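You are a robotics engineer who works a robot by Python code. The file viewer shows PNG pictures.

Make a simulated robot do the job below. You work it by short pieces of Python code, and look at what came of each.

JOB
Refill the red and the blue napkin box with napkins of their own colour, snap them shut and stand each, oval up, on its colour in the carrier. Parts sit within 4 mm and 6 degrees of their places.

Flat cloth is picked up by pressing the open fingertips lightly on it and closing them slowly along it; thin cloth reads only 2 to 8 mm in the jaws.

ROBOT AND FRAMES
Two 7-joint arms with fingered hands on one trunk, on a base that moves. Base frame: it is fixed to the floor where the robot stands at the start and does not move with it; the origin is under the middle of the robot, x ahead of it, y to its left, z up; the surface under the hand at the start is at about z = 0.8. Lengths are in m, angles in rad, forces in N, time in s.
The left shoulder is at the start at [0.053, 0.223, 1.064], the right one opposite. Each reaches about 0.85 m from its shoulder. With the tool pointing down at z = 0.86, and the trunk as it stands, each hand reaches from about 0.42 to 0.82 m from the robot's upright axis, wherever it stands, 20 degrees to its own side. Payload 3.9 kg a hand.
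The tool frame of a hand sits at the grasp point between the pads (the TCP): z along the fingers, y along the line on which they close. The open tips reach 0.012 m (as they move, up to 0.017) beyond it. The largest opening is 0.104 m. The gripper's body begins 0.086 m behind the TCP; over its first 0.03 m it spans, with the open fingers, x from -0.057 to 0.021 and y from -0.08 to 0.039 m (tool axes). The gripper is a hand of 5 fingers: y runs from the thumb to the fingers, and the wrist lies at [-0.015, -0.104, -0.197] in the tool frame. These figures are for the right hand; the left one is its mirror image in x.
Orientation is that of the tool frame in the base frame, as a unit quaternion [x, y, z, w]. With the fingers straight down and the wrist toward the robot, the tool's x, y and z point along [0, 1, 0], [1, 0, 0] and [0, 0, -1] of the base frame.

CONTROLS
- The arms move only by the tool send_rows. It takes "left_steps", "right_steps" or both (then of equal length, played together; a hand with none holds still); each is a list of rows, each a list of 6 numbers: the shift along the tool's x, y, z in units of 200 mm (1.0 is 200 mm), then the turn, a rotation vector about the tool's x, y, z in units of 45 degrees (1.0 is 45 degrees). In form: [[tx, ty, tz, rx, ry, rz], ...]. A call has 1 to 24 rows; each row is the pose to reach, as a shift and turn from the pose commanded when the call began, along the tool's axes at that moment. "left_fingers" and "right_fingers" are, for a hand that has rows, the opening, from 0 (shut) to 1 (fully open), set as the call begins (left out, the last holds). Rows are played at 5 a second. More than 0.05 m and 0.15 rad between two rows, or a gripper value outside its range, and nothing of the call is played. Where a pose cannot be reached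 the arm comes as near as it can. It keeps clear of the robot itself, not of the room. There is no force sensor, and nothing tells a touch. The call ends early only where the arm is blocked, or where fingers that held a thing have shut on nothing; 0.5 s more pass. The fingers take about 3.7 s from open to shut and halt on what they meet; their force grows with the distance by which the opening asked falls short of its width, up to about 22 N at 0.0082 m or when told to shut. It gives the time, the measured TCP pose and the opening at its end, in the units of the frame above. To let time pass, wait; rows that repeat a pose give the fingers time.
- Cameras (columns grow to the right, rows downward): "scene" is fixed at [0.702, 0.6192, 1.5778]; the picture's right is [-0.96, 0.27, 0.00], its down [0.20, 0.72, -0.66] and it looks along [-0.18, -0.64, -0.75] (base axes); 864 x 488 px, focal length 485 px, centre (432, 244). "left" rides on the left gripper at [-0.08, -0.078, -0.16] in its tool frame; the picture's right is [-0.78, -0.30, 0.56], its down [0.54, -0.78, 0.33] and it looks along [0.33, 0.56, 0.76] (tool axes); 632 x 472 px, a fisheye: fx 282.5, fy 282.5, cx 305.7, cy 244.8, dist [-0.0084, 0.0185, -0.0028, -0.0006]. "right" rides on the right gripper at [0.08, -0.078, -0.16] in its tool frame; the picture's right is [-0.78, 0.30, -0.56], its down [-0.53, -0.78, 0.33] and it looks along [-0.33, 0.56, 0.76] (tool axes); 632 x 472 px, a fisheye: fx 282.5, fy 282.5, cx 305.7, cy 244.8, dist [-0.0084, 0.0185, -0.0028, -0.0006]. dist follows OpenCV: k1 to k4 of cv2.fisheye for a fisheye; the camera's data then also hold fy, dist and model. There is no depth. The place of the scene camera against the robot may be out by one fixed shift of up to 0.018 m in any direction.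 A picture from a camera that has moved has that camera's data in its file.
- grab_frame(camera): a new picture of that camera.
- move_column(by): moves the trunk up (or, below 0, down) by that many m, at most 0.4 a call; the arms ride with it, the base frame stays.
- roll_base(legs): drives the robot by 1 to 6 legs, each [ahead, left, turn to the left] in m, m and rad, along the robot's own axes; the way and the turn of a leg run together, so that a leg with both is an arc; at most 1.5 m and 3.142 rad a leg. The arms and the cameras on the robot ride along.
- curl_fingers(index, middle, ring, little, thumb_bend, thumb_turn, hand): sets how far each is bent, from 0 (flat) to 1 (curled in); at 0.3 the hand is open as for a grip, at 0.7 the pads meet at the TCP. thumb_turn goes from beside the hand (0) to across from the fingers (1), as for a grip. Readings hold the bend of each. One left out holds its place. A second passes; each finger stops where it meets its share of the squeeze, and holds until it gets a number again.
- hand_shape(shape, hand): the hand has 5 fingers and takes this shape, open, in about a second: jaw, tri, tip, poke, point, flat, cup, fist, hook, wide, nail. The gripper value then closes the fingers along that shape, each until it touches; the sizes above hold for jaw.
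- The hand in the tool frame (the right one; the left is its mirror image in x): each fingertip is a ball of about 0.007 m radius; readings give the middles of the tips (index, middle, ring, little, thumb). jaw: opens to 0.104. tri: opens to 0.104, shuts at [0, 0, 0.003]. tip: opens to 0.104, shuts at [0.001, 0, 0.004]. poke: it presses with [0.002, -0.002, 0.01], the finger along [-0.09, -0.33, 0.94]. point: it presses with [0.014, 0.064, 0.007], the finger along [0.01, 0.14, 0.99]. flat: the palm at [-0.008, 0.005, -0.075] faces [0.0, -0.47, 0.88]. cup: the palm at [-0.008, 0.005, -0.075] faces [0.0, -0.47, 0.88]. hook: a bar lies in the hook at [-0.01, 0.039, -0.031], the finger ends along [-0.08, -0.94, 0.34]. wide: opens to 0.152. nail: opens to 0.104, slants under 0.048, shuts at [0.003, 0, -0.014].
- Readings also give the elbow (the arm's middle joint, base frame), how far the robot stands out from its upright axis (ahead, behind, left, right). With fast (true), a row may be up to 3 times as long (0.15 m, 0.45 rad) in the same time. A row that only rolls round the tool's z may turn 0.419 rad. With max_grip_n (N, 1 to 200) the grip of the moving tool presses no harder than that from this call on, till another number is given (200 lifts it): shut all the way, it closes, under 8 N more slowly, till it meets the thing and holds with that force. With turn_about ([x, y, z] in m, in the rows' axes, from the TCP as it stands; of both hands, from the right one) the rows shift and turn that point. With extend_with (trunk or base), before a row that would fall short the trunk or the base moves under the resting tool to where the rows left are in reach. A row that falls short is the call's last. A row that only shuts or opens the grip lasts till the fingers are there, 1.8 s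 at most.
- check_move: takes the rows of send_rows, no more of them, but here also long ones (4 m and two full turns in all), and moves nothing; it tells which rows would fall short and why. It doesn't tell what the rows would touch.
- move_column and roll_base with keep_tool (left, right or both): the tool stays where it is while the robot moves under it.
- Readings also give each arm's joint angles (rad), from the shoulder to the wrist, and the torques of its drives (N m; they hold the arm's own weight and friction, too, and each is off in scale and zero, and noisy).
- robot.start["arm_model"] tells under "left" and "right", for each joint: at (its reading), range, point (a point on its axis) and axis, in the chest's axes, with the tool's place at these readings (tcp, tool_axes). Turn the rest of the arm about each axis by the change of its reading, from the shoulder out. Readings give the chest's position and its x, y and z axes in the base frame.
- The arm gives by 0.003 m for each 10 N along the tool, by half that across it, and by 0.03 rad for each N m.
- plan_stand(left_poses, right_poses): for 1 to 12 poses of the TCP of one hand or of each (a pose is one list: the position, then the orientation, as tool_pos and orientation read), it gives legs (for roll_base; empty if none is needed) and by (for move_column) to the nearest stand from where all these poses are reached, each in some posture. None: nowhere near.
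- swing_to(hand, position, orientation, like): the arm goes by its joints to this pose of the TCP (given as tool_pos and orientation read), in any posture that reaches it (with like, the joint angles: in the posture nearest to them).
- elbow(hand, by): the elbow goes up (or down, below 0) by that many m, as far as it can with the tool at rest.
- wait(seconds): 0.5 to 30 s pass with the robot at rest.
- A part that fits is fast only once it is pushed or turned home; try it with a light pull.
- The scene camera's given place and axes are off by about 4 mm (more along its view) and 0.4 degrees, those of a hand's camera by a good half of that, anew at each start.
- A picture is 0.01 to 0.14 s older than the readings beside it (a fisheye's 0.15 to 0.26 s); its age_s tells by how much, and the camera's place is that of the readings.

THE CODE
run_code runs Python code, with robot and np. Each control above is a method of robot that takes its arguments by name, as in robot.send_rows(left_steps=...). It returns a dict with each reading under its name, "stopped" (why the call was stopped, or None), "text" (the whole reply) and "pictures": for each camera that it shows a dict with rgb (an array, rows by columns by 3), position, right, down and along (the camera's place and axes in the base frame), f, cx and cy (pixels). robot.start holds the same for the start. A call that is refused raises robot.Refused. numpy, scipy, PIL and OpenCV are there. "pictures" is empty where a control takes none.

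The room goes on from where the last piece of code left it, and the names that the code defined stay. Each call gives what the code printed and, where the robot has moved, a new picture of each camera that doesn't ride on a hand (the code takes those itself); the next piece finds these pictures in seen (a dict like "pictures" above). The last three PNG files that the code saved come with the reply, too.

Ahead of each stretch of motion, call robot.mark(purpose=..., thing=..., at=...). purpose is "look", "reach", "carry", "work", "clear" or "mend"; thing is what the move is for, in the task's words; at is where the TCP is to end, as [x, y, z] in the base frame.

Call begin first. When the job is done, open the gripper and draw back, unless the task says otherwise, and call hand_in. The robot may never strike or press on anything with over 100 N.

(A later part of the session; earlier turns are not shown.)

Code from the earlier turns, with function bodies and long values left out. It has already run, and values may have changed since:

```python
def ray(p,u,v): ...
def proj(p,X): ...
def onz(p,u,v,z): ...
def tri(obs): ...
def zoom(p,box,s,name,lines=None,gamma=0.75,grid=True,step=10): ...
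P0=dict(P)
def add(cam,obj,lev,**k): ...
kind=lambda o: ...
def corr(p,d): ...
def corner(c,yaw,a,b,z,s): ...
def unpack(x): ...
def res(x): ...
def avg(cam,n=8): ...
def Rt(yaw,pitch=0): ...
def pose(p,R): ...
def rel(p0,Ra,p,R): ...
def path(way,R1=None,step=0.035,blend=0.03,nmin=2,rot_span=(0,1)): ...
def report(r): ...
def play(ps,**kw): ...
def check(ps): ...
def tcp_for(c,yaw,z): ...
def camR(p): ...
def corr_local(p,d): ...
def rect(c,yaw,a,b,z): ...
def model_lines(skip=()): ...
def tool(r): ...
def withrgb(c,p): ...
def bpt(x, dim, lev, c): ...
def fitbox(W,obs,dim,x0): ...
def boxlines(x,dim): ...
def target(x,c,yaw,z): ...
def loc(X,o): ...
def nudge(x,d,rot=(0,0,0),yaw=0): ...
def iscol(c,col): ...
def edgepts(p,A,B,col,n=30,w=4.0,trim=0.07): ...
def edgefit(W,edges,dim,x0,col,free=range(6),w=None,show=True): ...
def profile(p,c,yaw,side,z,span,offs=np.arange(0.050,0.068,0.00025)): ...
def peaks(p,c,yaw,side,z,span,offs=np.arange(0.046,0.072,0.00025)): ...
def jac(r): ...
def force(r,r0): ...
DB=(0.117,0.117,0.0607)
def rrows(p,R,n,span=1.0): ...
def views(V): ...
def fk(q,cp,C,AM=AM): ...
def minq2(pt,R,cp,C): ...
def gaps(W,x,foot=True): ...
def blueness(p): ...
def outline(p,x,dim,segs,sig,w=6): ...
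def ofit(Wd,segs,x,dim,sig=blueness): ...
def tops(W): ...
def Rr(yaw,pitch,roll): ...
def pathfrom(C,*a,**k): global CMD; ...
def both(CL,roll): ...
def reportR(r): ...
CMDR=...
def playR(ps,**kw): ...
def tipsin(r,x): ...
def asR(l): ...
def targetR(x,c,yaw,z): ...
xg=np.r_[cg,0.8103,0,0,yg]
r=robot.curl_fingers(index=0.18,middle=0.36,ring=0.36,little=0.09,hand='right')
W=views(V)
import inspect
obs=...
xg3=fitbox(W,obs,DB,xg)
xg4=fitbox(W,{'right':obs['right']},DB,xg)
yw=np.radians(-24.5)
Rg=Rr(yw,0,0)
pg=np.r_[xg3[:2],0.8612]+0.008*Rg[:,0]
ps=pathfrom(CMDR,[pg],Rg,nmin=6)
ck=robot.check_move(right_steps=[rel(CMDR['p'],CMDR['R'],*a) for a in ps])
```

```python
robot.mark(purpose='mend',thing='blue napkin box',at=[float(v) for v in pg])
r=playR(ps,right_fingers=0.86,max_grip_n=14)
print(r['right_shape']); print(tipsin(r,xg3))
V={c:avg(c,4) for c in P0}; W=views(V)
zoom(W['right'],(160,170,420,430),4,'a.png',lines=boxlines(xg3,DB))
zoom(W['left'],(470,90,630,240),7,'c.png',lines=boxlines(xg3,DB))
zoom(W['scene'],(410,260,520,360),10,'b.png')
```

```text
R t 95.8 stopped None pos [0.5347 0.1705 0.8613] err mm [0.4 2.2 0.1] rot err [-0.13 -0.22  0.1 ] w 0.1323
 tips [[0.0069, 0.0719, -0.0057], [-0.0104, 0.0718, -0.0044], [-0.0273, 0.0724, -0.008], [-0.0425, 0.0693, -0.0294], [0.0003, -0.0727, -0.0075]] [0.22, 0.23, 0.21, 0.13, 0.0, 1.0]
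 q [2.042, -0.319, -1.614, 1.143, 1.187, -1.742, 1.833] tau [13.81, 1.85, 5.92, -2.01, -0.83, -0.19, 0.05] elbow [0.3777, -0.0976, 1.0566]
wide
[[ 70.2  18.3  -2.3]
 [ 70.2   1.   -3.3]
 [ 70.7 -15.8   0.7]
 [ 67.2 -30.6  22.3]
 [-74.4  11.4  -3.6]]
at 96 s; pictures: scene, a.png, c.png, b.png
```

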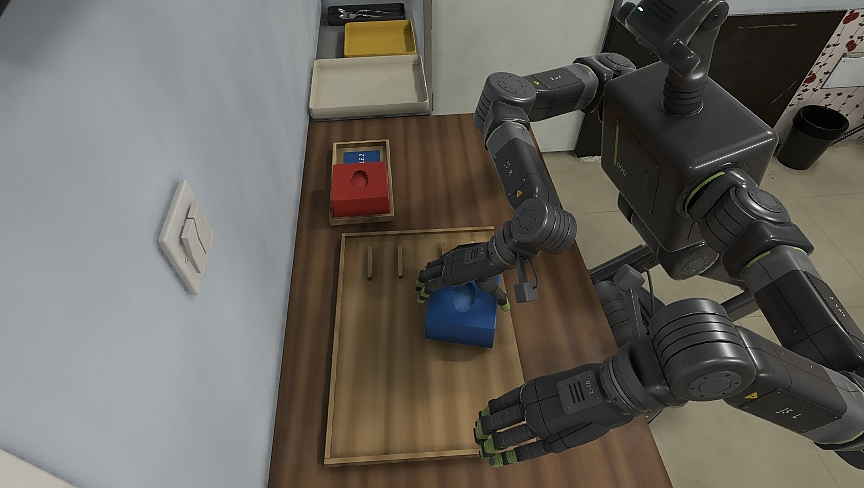

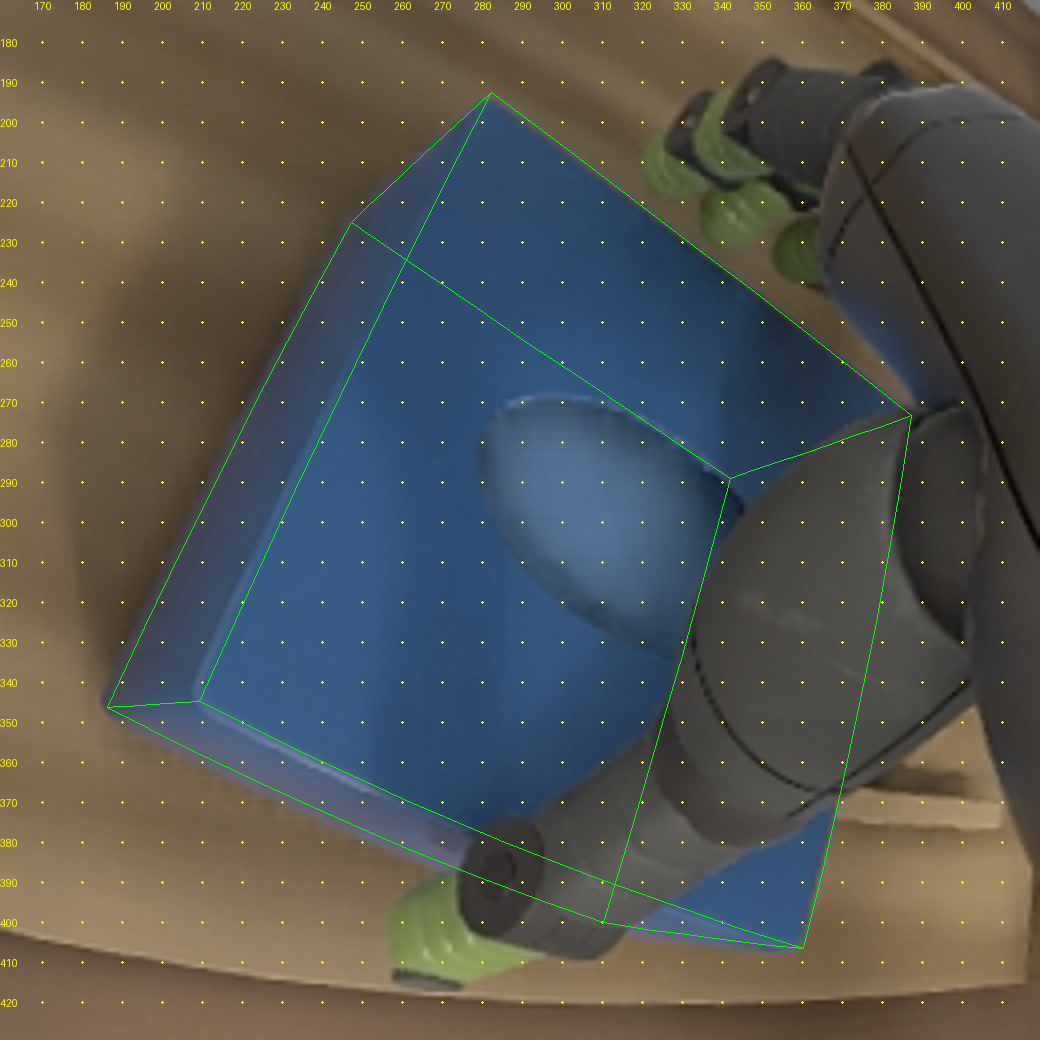

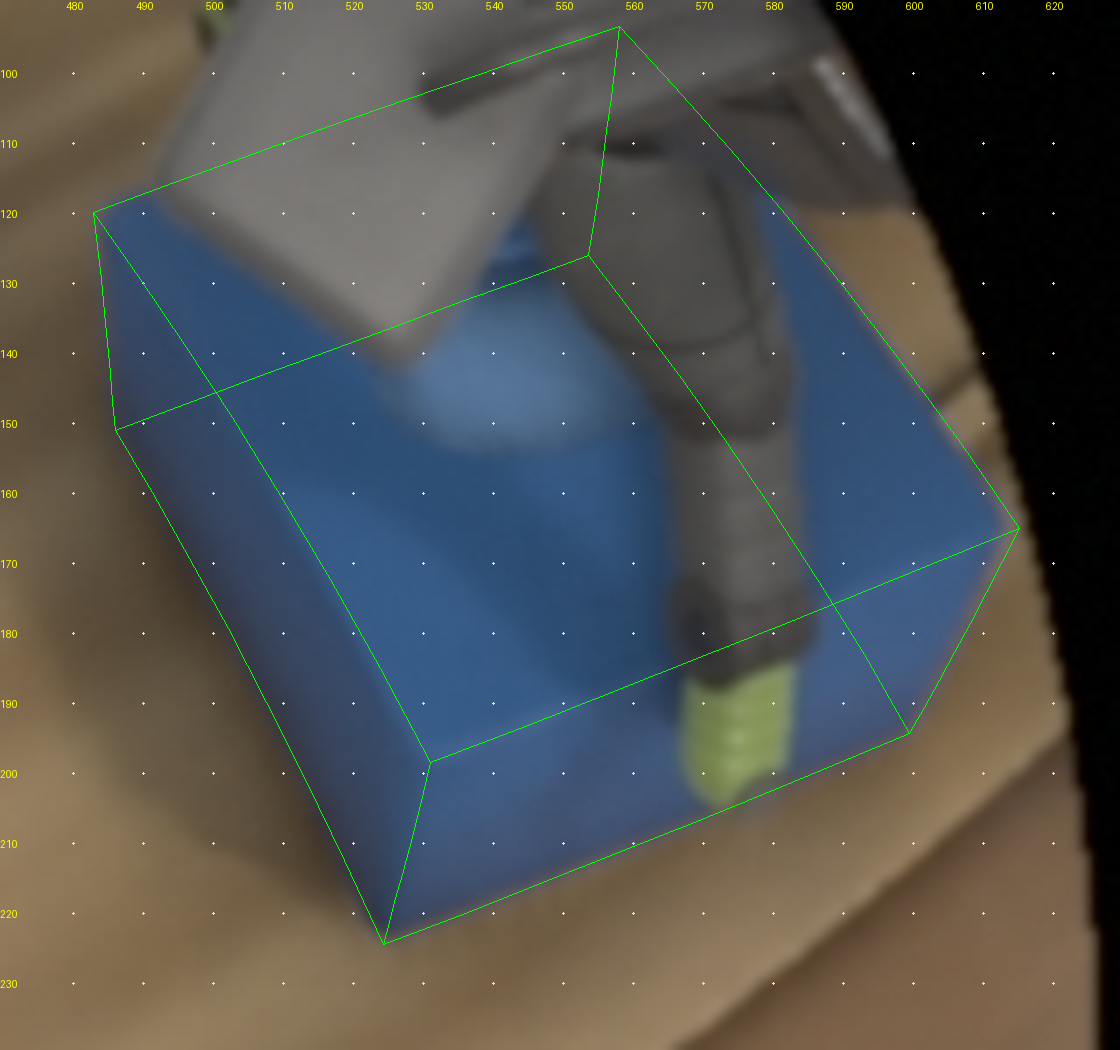

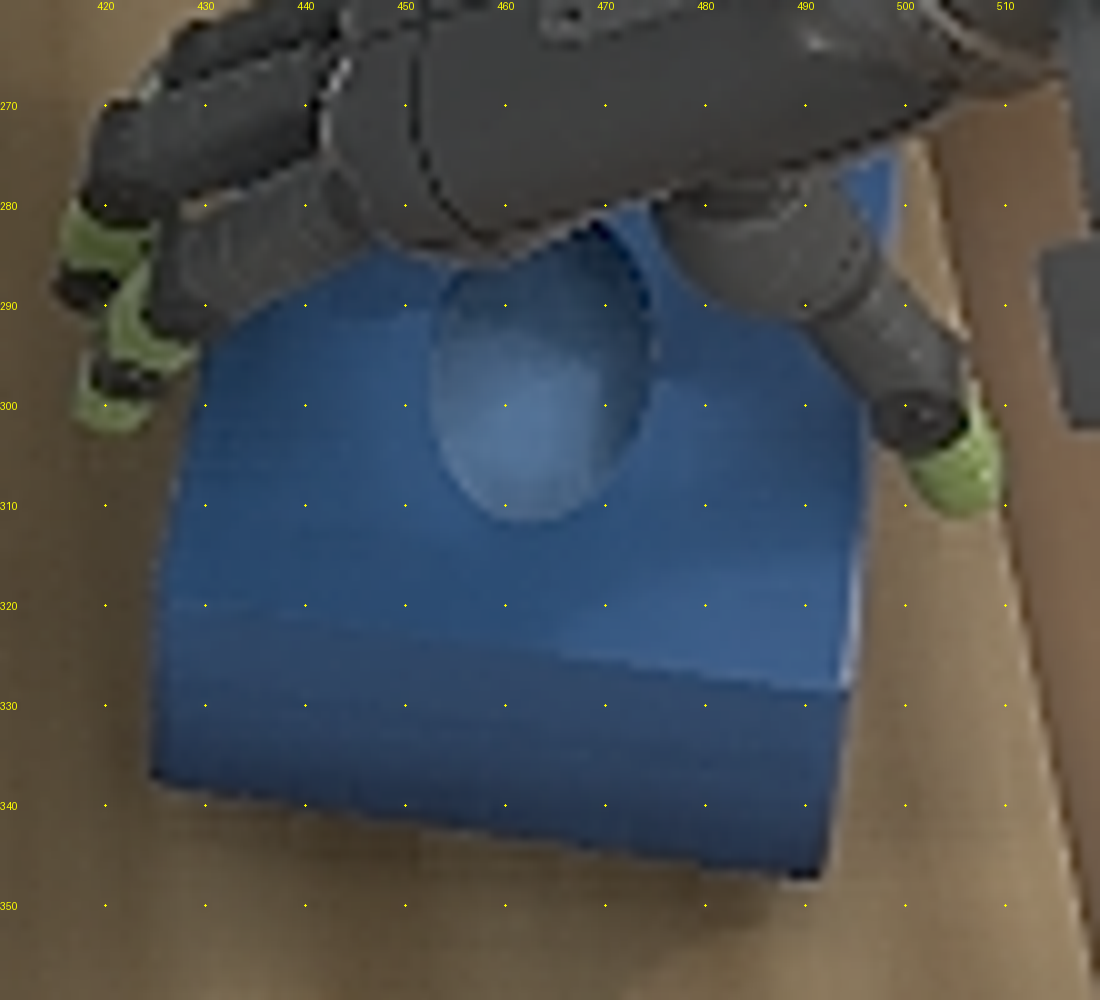

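```python
pg2=pg+0.001*Rg[:,1]-0.002*Rg[:,0]
robot.mark(purpose='reach',thing='blue napkin box',at=[float(v) for v in pg2])
r=playR(pathfrom(CMDR,[pg2],Rg,nmin=5),right_fingers=0.68,max_grip_n=14)
print(r['right_shape']); print(tipsin(r,xg3))
V={c:avg(c,4) for c in P0}; W=views(V)
r2=robot.grab_frame(camera='right'); print(r2.get('clock'), r2.get('right_fingertips'), r2.get('right_width'))
zoom(W['right'],(160,170,420,430),4,'a.png',lines=boxlines(xg3,DB))
zoom(W['left'],(470,90,630,240),7,'c.png',lines=boxlines(xg3,DB))
zoom(W['scene'],(410,260,520,360),10,'b.png')
```

```text
R t 97.6 stopped None pos [0.5336 0.1676 0.8631] err mm [-0.8  1.5  1.9] rot err [ 0.16 -0.03  0.16] w 0.1096
 tips [[0.006, 0.0638, 0.0011], [-0.0108, 0.0617, 0.0024], [-0.0271, 0.062, -0.0005], [-0.0437, 0.052, -0.0164], [0.0024, -0.0661, -0.0013]] [0.26, 0.28, 0.29, 0.35, 0.38, 0.96]
 q [2.063, -0.309, -1.634, 1.161, 1.216, -1.726, 1.845] tau [11.79, 3.2, 4.63, -1.86, -0.45, -0.47, -0.08] elbow [0.3782, -0.1073, 1.07]
wide
[[ 62.5  14.3  -7.7]
 [ 60.4  -2.5  -8.8]
 [ 60.7 -18.8  -5.6]
 [ 50.5 -35.2  10.4]
 [-67.5  10.3  -7.5]]
None None None
at 98 s; pictures: scene, a.png, c.png, b.png
```

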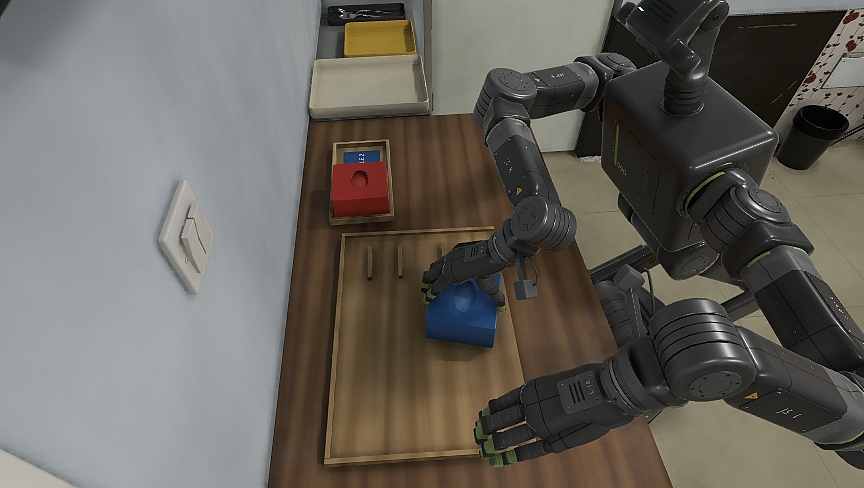

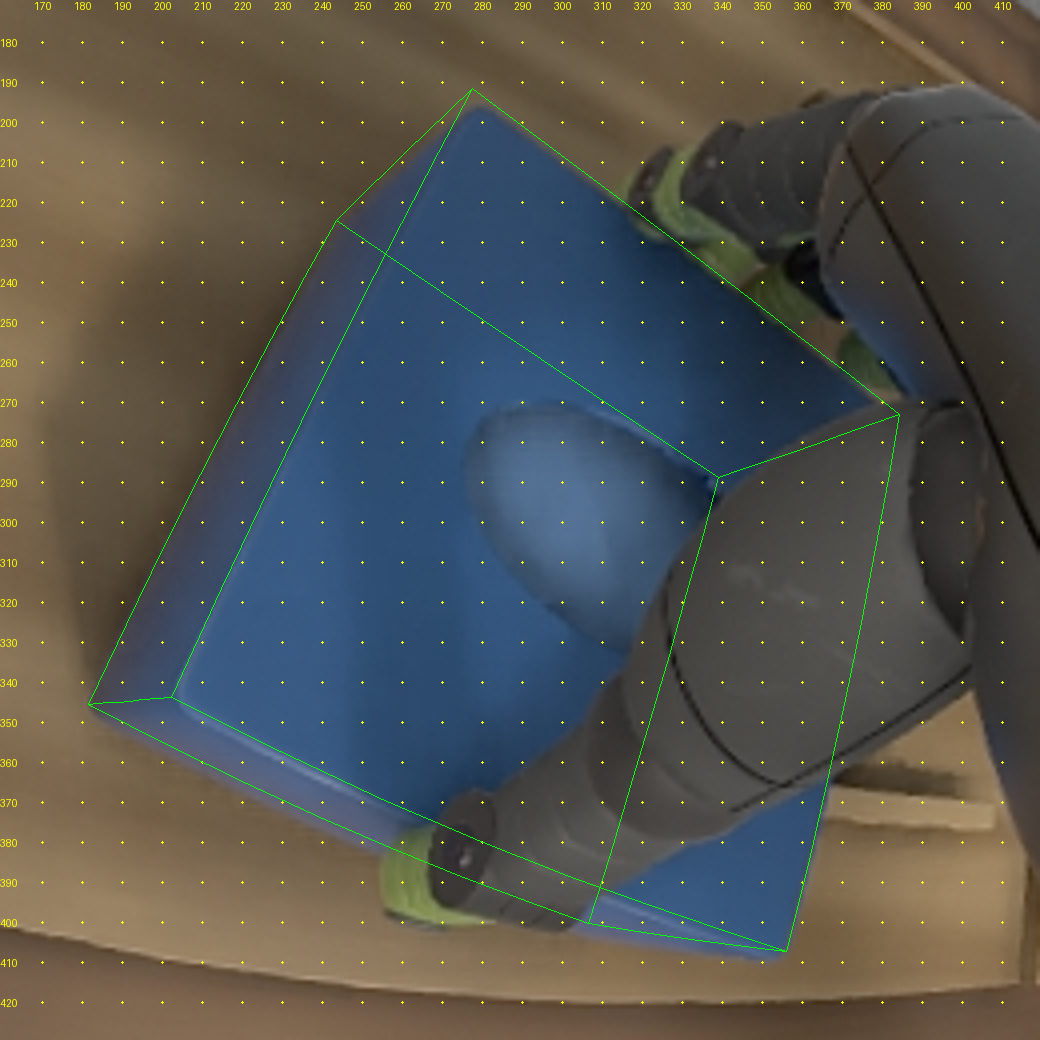

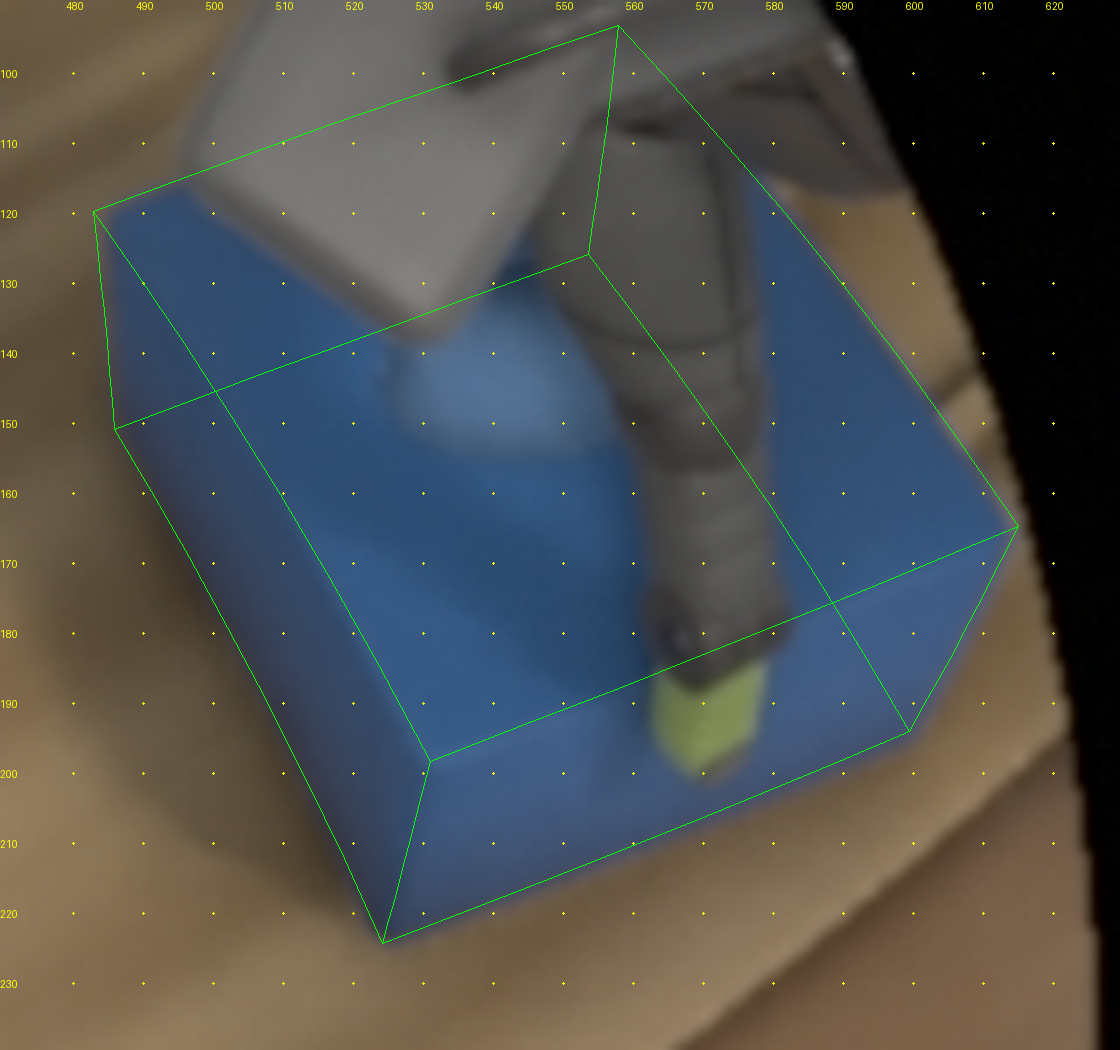

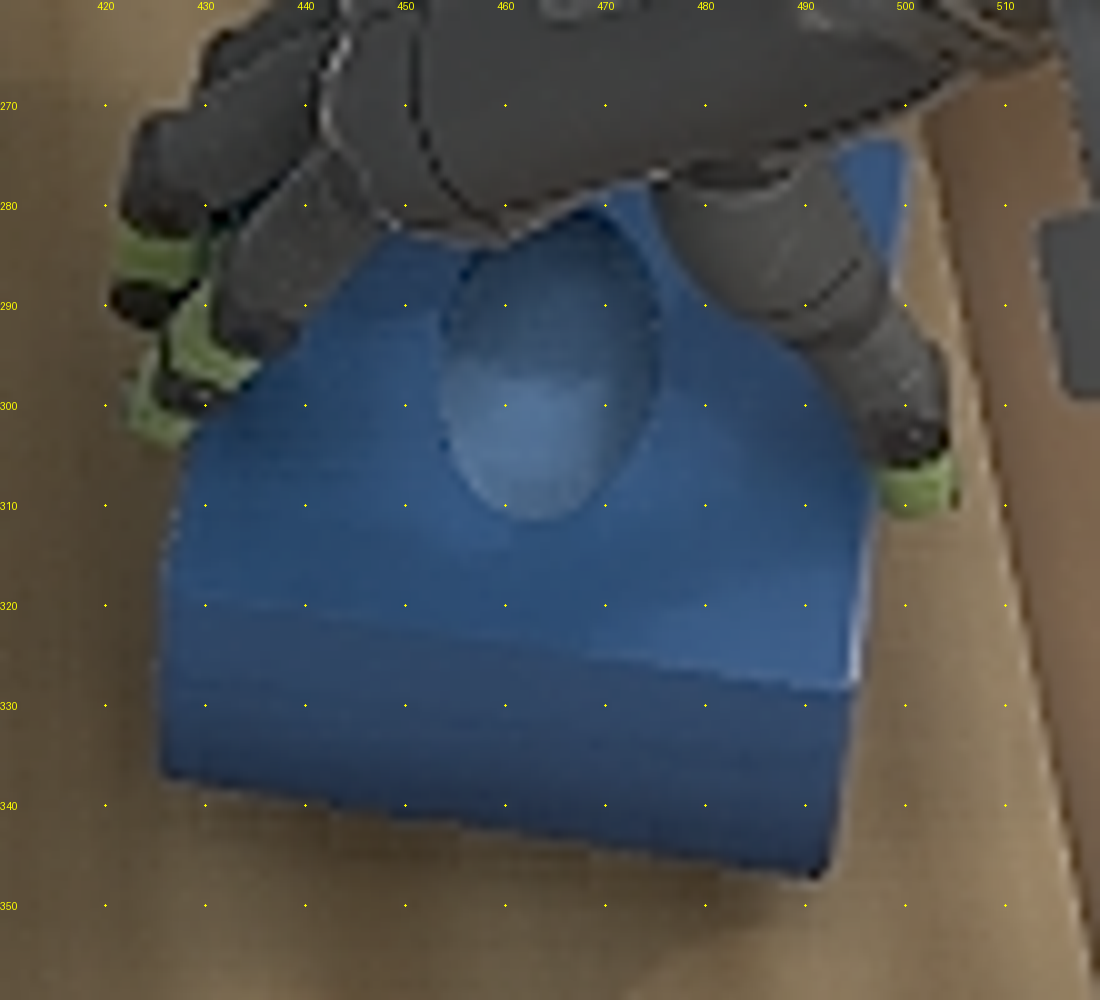

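```python
Vg=V; Wg=W; rg=r
p1=CMDR['p']+[0,0,0.009]
robot.mark(purpose='carry',thing='blue napkin box',at=[float(v) for v in p1])
r=playR(pathfrom(CMDR,[p1],Rg,nmin=3))
V={c:avg(c,4) for c in P0}; W=views(V)
zoom(W['right'],(160,170,420,430),4,'a.png')
zoom(W['left'],(470,90,630,240),7,'c.png',lines=boxlines(xg3,DB))
zoom(W['scene'],(410,260,520,360),10,'b.png')
```

```text
R t 98.6 stopped None pos [0.5356 0.1675 0.8711] err mm [1.2 1.4 0.9] rot err [ 0.06 -0.1   0.  ] w 0.1083
 tips [[0.0068, 0.0628, 0.0005], [-0.0114, 0.0632, 0.0024], [-0.028, 0.0621, -0.0019], [-0.0437, 0.052, -0.0164], [0.0, -0.0649, -0.0012]] [0.27, 0.28, 0.28, 0.35, 0.38, 0.97]
 q [2.073, -0.309, -1.621, 1.154, 1.22, -1.738, 1.834] tau [15.37, 2.26, 6.37, -2.83, -0.96, -0.25, -0.05] elbow [0.3777, -0.105, 1.0704]
at 99 s; pictures: scene, a.png, c.png, b.png
```

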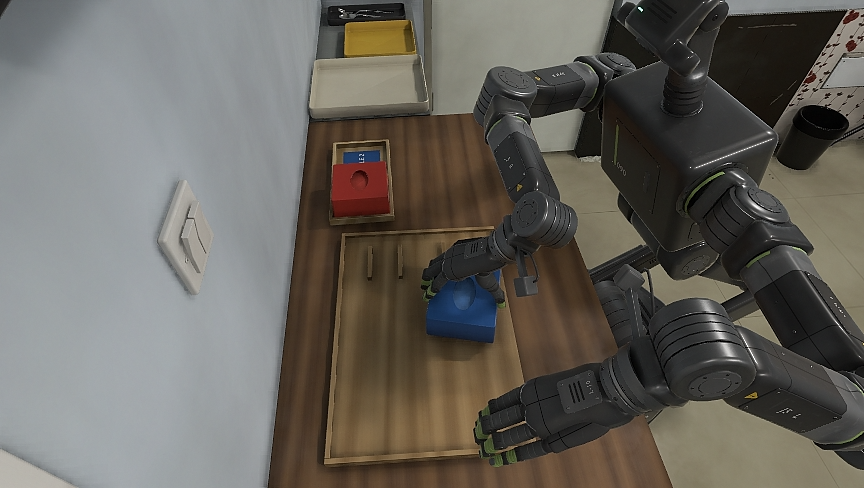

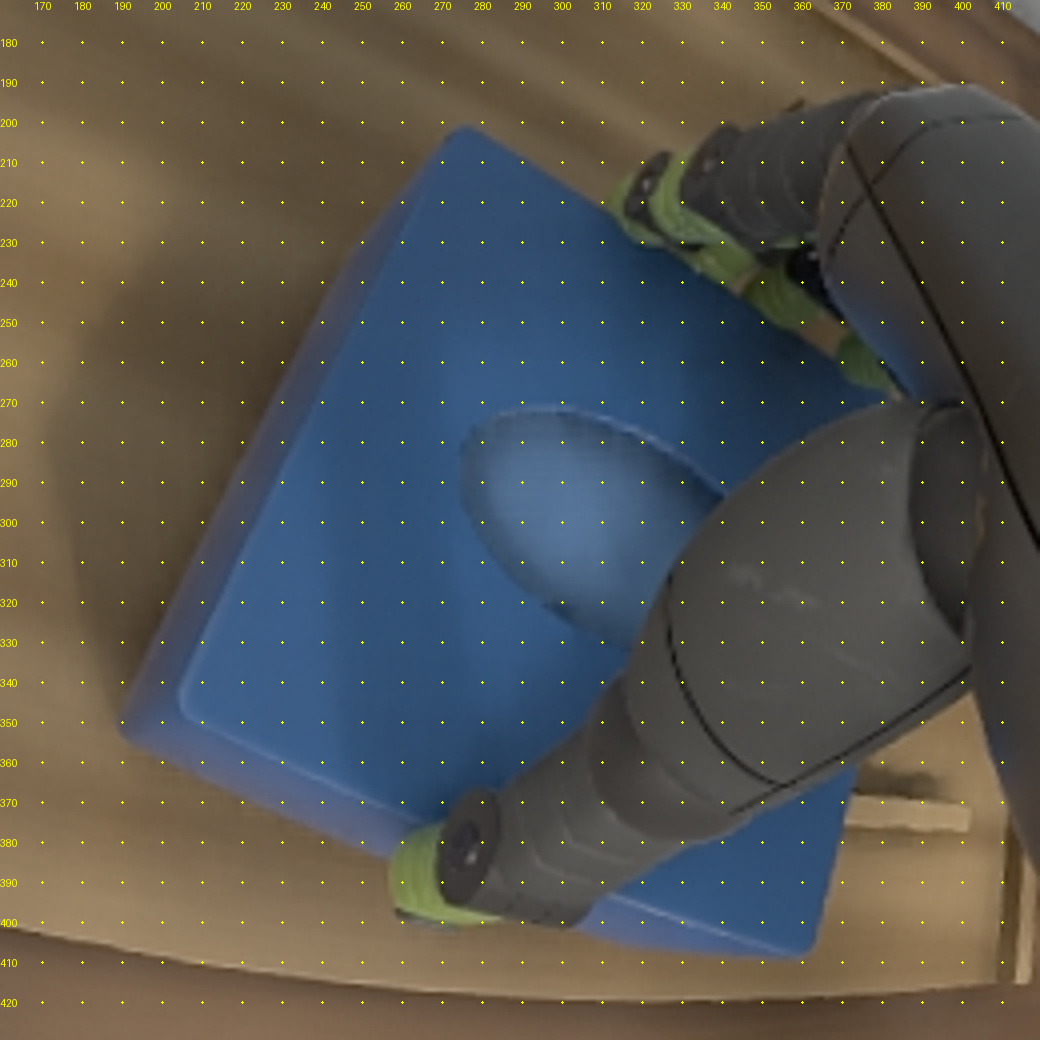

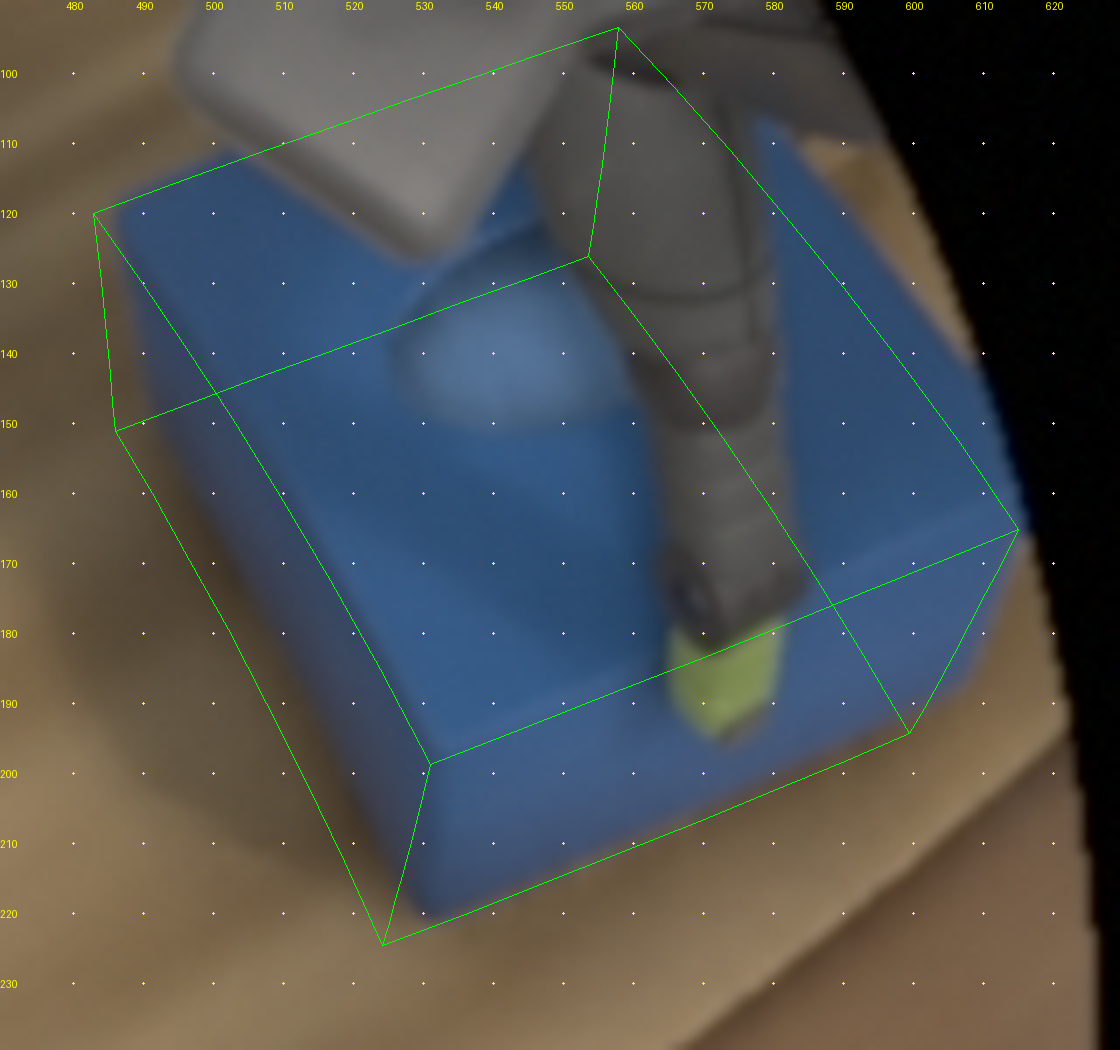

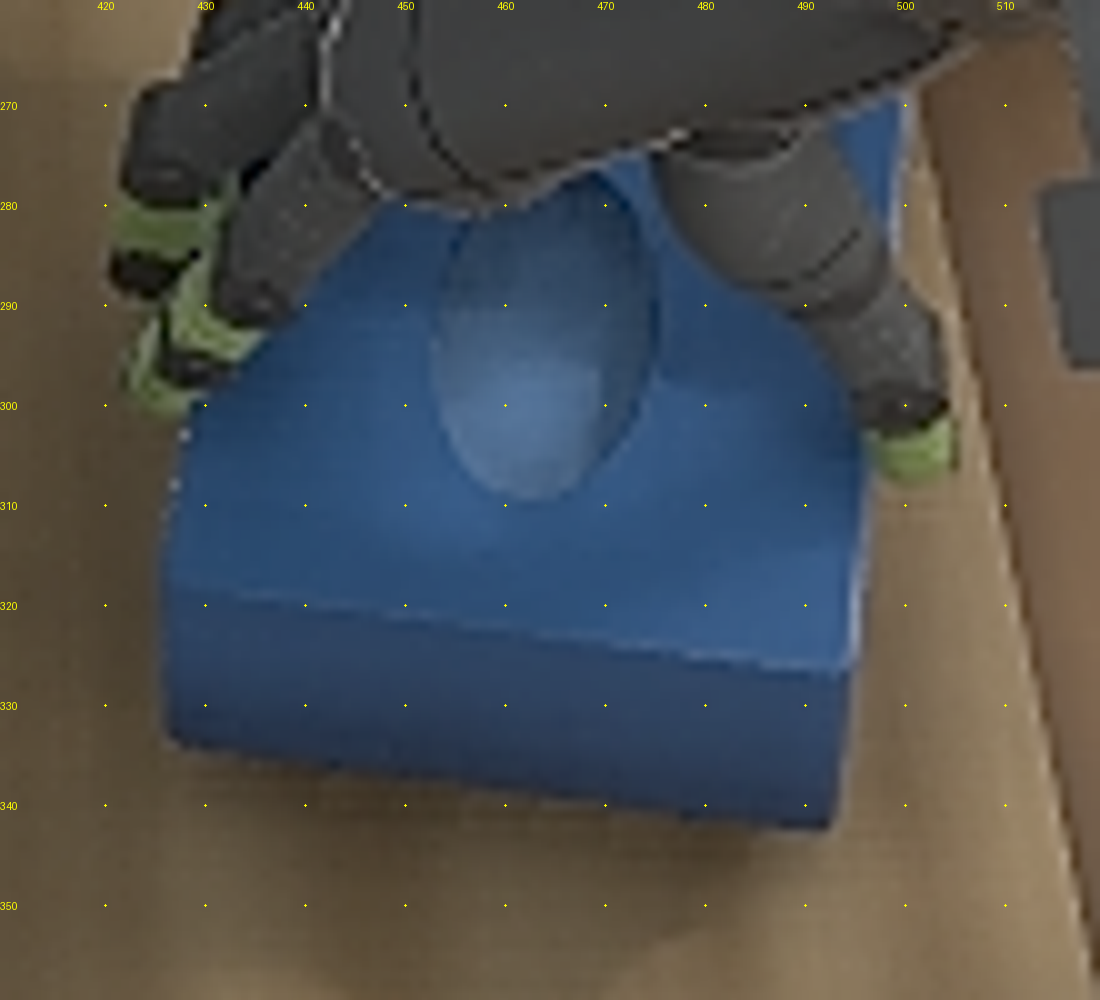

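```python
obs={'right':dict(tFL=(274.5,199),tNL=(203,347.5),tNR=(362.3,409),bNL=(187.8,353.3)),
'left':dict(tFL=(485.3,118),tNL=(532,196),bNL=(529.5,222),bNR=(608.5,187.5)),
'scene':dict(tFL=(425.5,318),tNL=(495.3,326.7),bNL=(492.7,342.8),bFL=(426,334))}
xl=fitbox(W,obs,DB,xg3); print(tipsin(r,xl))
xl2=fitbox(W,{'right':obs['right']},DB,xg3); print(tipsin(r,xl2))
print([ (k,bpt(xl,DB,'b',k).round(4)) for k in ['FL','NL','FR','NR']])
print([ (k,bpt(xg3,DB,'b',k).round(4)) for k in ['FL','NL','FR','NR']])
V2={c:avg(c,4) for c in P0}; W2=views(V2)
zoom(W2['right'],(160,170,420,430),4,'a.png',lines=boxlines(xl2,DB))
print(robot.grab_frame(camera='right')['text'])
```

```text
bottom centre [0.5266 0.1547 0.8172] yaw,pitch,roll [-24.99   1.94  -4.12] rms 0.89
[ 1.4 -0.5  0.4 -0.3  1.3  1.   0.8 -0.7 -0.6  0.8  0.7  0.8  0.5  0.3 -1.1  0.7 -0.5  1.1 -0.1  1.2  0.4  1.5  0.9  1.6]
[[ 63.6  18.7  -3.6]
 [ 64.3   0.7  -6.8]
 [ 63.2 -16.2  -3.7]
 [ 52.7 -33.    9.2]
 [-64.   11.   -6.9]]
bottom centre [0.5267 0.1553 0.8157] yaw,pitch,roll [-24.65   2.29  -3.74] rms 0.15
[-0.2  0.1  0.1  0.   0.1  0.2 -0.  -0.3]
[[ 63.6  18.   -1.9]
 [ 64.1  -0.1  -5. ]
 [ 62.9 -16.9  -1.8]
 [ 52.2 -33.6  11.1]
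 [-64.1  11.   -5.9]]
[('FL', array([0.6041, 0.183 , 0.811 ])), ('NL', array([0.4981, 0.2323, 0.815 ])), ('FR', array([0.5551, 0.0771, 0.8194])), ('NR', array([0.4491, 0.1265, 0.8234]))]
[('FL', array([0.6085, 0.19  , 0.8099])), ('NL', array([0.5021, 0.2385, 0.812 ])), ('FR', array([0.56  , 0.0835, 0.8077])), ('NR', array([0.4535, 0.1321, 0.8098]))]
taken
at 99 s; pictures: a.png
```

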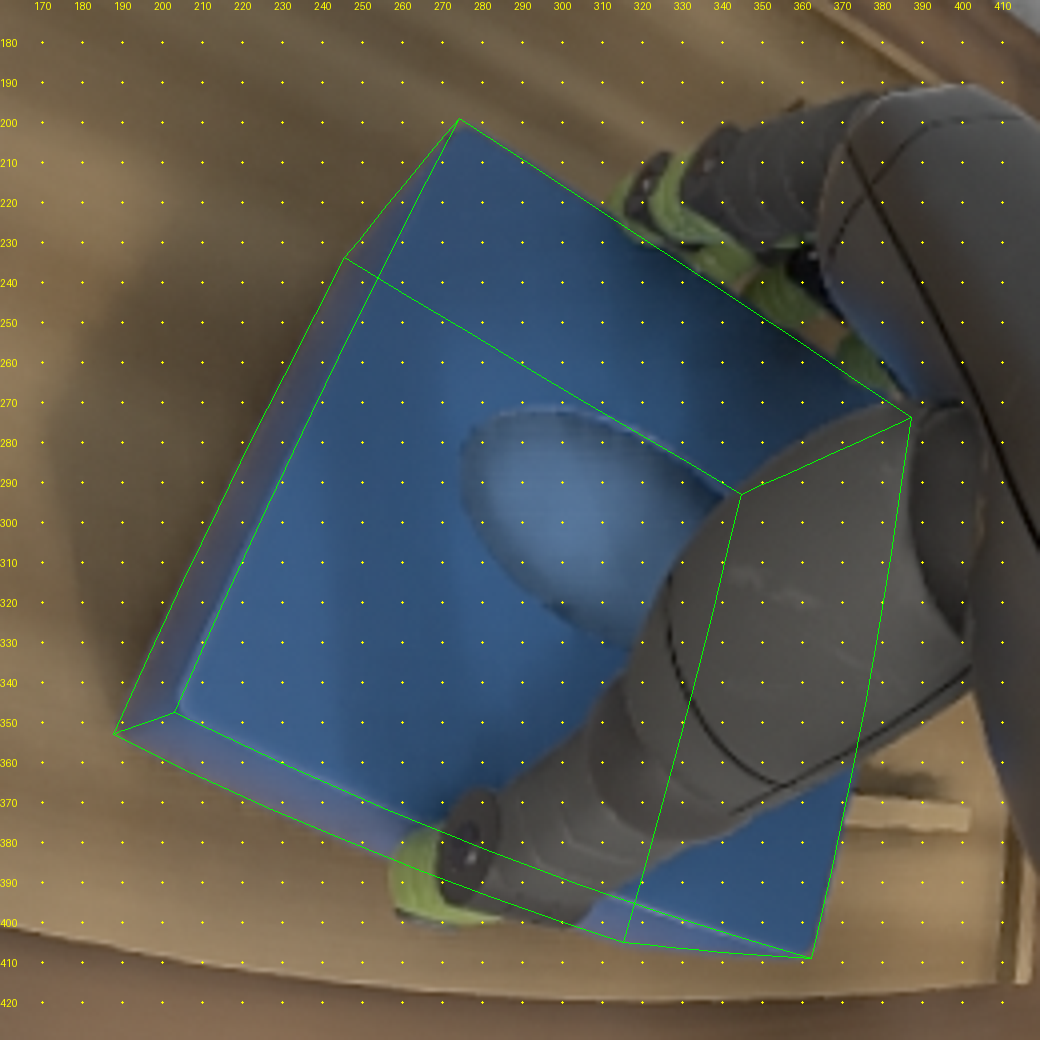

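```python
import linecache,re
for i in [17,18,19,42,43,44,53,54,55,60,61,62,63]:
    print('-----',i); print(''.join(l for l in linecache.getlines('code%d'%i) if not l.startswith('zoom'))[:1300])
zoom(W2['right'],(240,350,320,420),14,'a.png',grid=False,gamma=0.7)
zoom(W2['right'],(300,190,400,280),11,'b.png',grid=False,gamma=0.7)
zoom(W2['left'],(540,140,610,210),14,'c.png',grid=False,gamma=0.7)
```

```text
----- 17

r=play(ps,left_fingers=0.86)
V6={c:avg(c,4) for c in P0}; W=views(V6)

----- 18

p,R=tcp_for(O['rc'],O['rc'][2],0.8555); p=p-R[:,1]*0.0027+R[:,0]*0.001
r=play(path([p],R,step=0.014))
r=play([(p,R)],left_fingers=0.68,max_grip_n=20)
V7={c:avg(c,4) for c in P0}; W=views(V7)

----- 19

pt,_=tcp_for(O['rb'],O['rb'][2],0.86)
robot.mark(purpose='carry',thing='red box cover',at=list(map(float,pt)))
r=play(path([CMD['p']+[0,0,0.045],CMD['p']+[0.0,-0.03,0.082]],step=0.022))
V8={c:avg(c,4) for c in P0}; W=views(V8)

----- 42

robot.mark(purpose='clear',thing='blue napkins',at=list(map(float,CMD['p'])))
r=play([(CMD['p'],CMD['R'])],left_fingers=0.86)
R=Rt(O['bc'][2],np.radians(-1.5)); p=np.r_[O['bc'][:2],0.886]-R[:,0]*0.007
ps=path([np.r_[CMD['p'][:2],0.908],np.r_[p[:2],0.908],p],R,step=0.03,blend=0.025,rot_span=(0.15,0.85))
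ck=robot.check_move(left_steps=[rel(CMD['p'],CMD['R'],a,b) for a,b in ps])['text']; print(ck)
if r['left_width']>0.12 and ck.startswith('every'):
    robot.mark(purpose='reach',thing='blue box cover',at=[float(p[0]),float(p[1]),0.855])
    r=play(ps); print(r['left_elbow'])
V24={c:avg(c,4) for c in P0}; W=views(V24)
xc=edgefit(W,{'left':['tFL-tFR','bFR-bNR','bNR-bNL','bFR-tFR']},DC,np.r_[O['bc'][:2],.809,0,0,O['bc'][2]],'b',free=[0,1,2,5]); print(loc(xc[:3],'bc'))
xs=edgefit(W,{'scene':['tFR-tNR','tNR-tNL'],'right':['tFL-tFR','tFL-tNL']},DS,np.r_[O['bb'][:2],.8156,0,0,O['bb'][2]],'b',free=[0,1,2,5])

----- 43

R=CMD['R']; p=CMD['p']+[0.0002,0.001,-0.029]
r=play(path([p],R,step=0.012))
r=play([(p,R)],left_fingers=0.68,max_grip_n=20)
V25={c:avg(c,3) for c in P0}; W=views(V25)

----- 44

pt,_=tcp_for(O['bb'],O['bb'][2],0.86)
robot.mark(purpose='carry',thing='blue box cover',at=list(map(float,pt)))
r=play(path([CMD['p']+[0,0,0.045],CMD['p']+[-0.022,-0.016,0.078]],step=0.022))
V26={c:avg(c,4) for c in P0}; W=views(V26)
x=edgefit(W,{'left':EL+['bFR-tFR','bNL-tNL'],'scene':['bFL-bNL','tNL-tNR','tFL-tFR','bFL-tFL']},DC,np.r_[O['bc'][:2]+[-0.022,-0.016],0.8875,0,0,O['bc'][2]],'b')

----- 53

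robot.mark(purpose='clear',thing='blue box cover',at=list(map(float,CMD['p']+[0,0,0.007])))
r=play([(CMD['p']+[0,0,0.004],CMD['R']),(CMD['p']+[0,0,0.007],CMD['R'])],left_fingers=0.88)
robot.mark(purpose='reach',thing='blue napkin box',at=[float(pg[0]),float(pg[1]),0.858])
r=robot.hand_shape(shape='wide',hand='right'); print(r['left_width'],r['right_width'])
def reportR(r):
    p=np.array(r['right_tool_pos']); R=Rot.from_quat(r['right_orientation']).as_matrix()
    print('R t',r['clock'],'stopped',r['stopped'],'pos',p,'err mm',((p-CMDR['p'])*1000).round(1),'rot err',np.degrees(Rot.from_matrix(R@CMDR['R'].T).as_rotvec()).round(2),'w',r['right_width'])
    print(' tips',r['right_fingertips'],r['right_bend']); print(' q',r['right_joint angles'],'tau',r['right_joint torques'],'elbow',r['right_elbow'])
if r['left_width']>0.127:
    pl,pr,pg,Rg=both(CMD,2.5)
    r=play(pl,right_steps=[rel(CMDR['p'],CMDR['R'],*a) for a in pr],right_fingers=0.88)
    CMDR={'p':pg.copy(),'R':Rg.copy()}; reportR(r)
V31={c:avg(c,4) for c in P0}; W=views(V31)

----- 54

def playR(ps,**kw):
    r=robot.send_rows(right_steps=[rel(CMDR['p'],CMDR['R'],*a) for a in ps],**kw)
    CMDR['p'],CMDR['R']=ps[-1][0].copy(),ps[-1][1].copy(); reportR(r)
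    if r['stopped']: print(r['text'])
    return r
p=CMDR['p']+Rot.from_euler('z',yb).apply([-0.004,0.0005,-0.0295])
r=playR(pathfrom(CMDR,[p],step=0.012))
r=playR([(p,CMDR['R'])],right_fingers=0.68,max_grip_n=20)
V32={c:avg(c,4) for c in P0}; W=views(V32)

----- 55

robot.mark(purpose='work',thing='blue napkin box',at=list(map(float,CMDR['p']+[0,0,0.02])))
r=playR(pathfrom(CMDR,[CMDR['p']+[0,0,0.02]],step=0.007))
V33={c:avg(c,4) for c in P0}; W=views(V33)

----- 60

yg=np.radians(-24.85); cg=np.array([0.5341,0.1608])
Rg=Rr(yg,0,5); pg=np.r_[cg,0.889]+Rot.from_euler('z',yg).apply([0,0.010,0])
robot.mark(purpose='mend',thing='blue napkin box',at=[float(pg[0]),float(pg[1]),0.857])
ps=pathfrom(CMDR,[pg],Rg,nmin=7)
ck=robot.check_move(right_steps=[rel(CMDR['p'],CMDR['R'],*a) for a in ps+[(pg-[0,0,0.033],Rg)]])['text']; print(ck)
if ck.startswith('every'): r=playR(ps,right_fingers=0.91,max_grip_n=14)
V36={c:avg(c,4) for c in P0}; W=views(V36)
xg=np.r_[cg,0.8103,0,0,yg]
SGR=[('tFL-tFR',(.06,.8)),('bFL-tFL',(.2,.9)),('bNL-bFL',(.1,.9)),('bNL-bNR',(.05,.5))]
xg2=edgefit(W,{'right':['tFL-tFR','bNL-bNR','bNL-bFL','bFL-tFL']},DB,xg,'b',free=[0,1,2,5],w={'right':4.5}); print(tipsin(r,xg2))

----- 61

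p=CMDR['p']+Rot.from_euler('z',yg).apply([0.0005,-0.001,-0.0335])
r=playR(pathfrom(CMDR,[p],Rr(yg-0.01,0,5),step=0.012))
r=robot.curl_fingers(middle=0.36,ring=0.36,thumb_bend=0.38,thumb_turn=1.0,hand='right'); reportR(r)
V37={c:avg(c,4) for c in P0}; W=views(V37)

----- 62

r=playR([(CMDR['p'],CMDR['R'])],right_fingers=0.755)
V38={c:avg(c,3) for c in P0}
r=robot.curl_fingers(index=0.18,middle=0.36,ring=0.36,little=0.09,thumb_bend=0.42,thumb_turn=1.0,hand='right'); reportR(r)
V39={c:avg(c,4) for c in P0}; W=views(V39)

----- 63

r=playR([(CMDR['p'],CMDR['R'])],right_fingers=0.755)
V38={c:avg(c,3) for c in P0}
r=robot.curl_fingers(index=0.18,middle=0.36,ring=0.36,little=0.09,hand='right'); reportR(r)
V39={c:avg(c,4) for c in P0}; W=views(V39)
at 99 s; pictures: a.png, b.png, c.png
```

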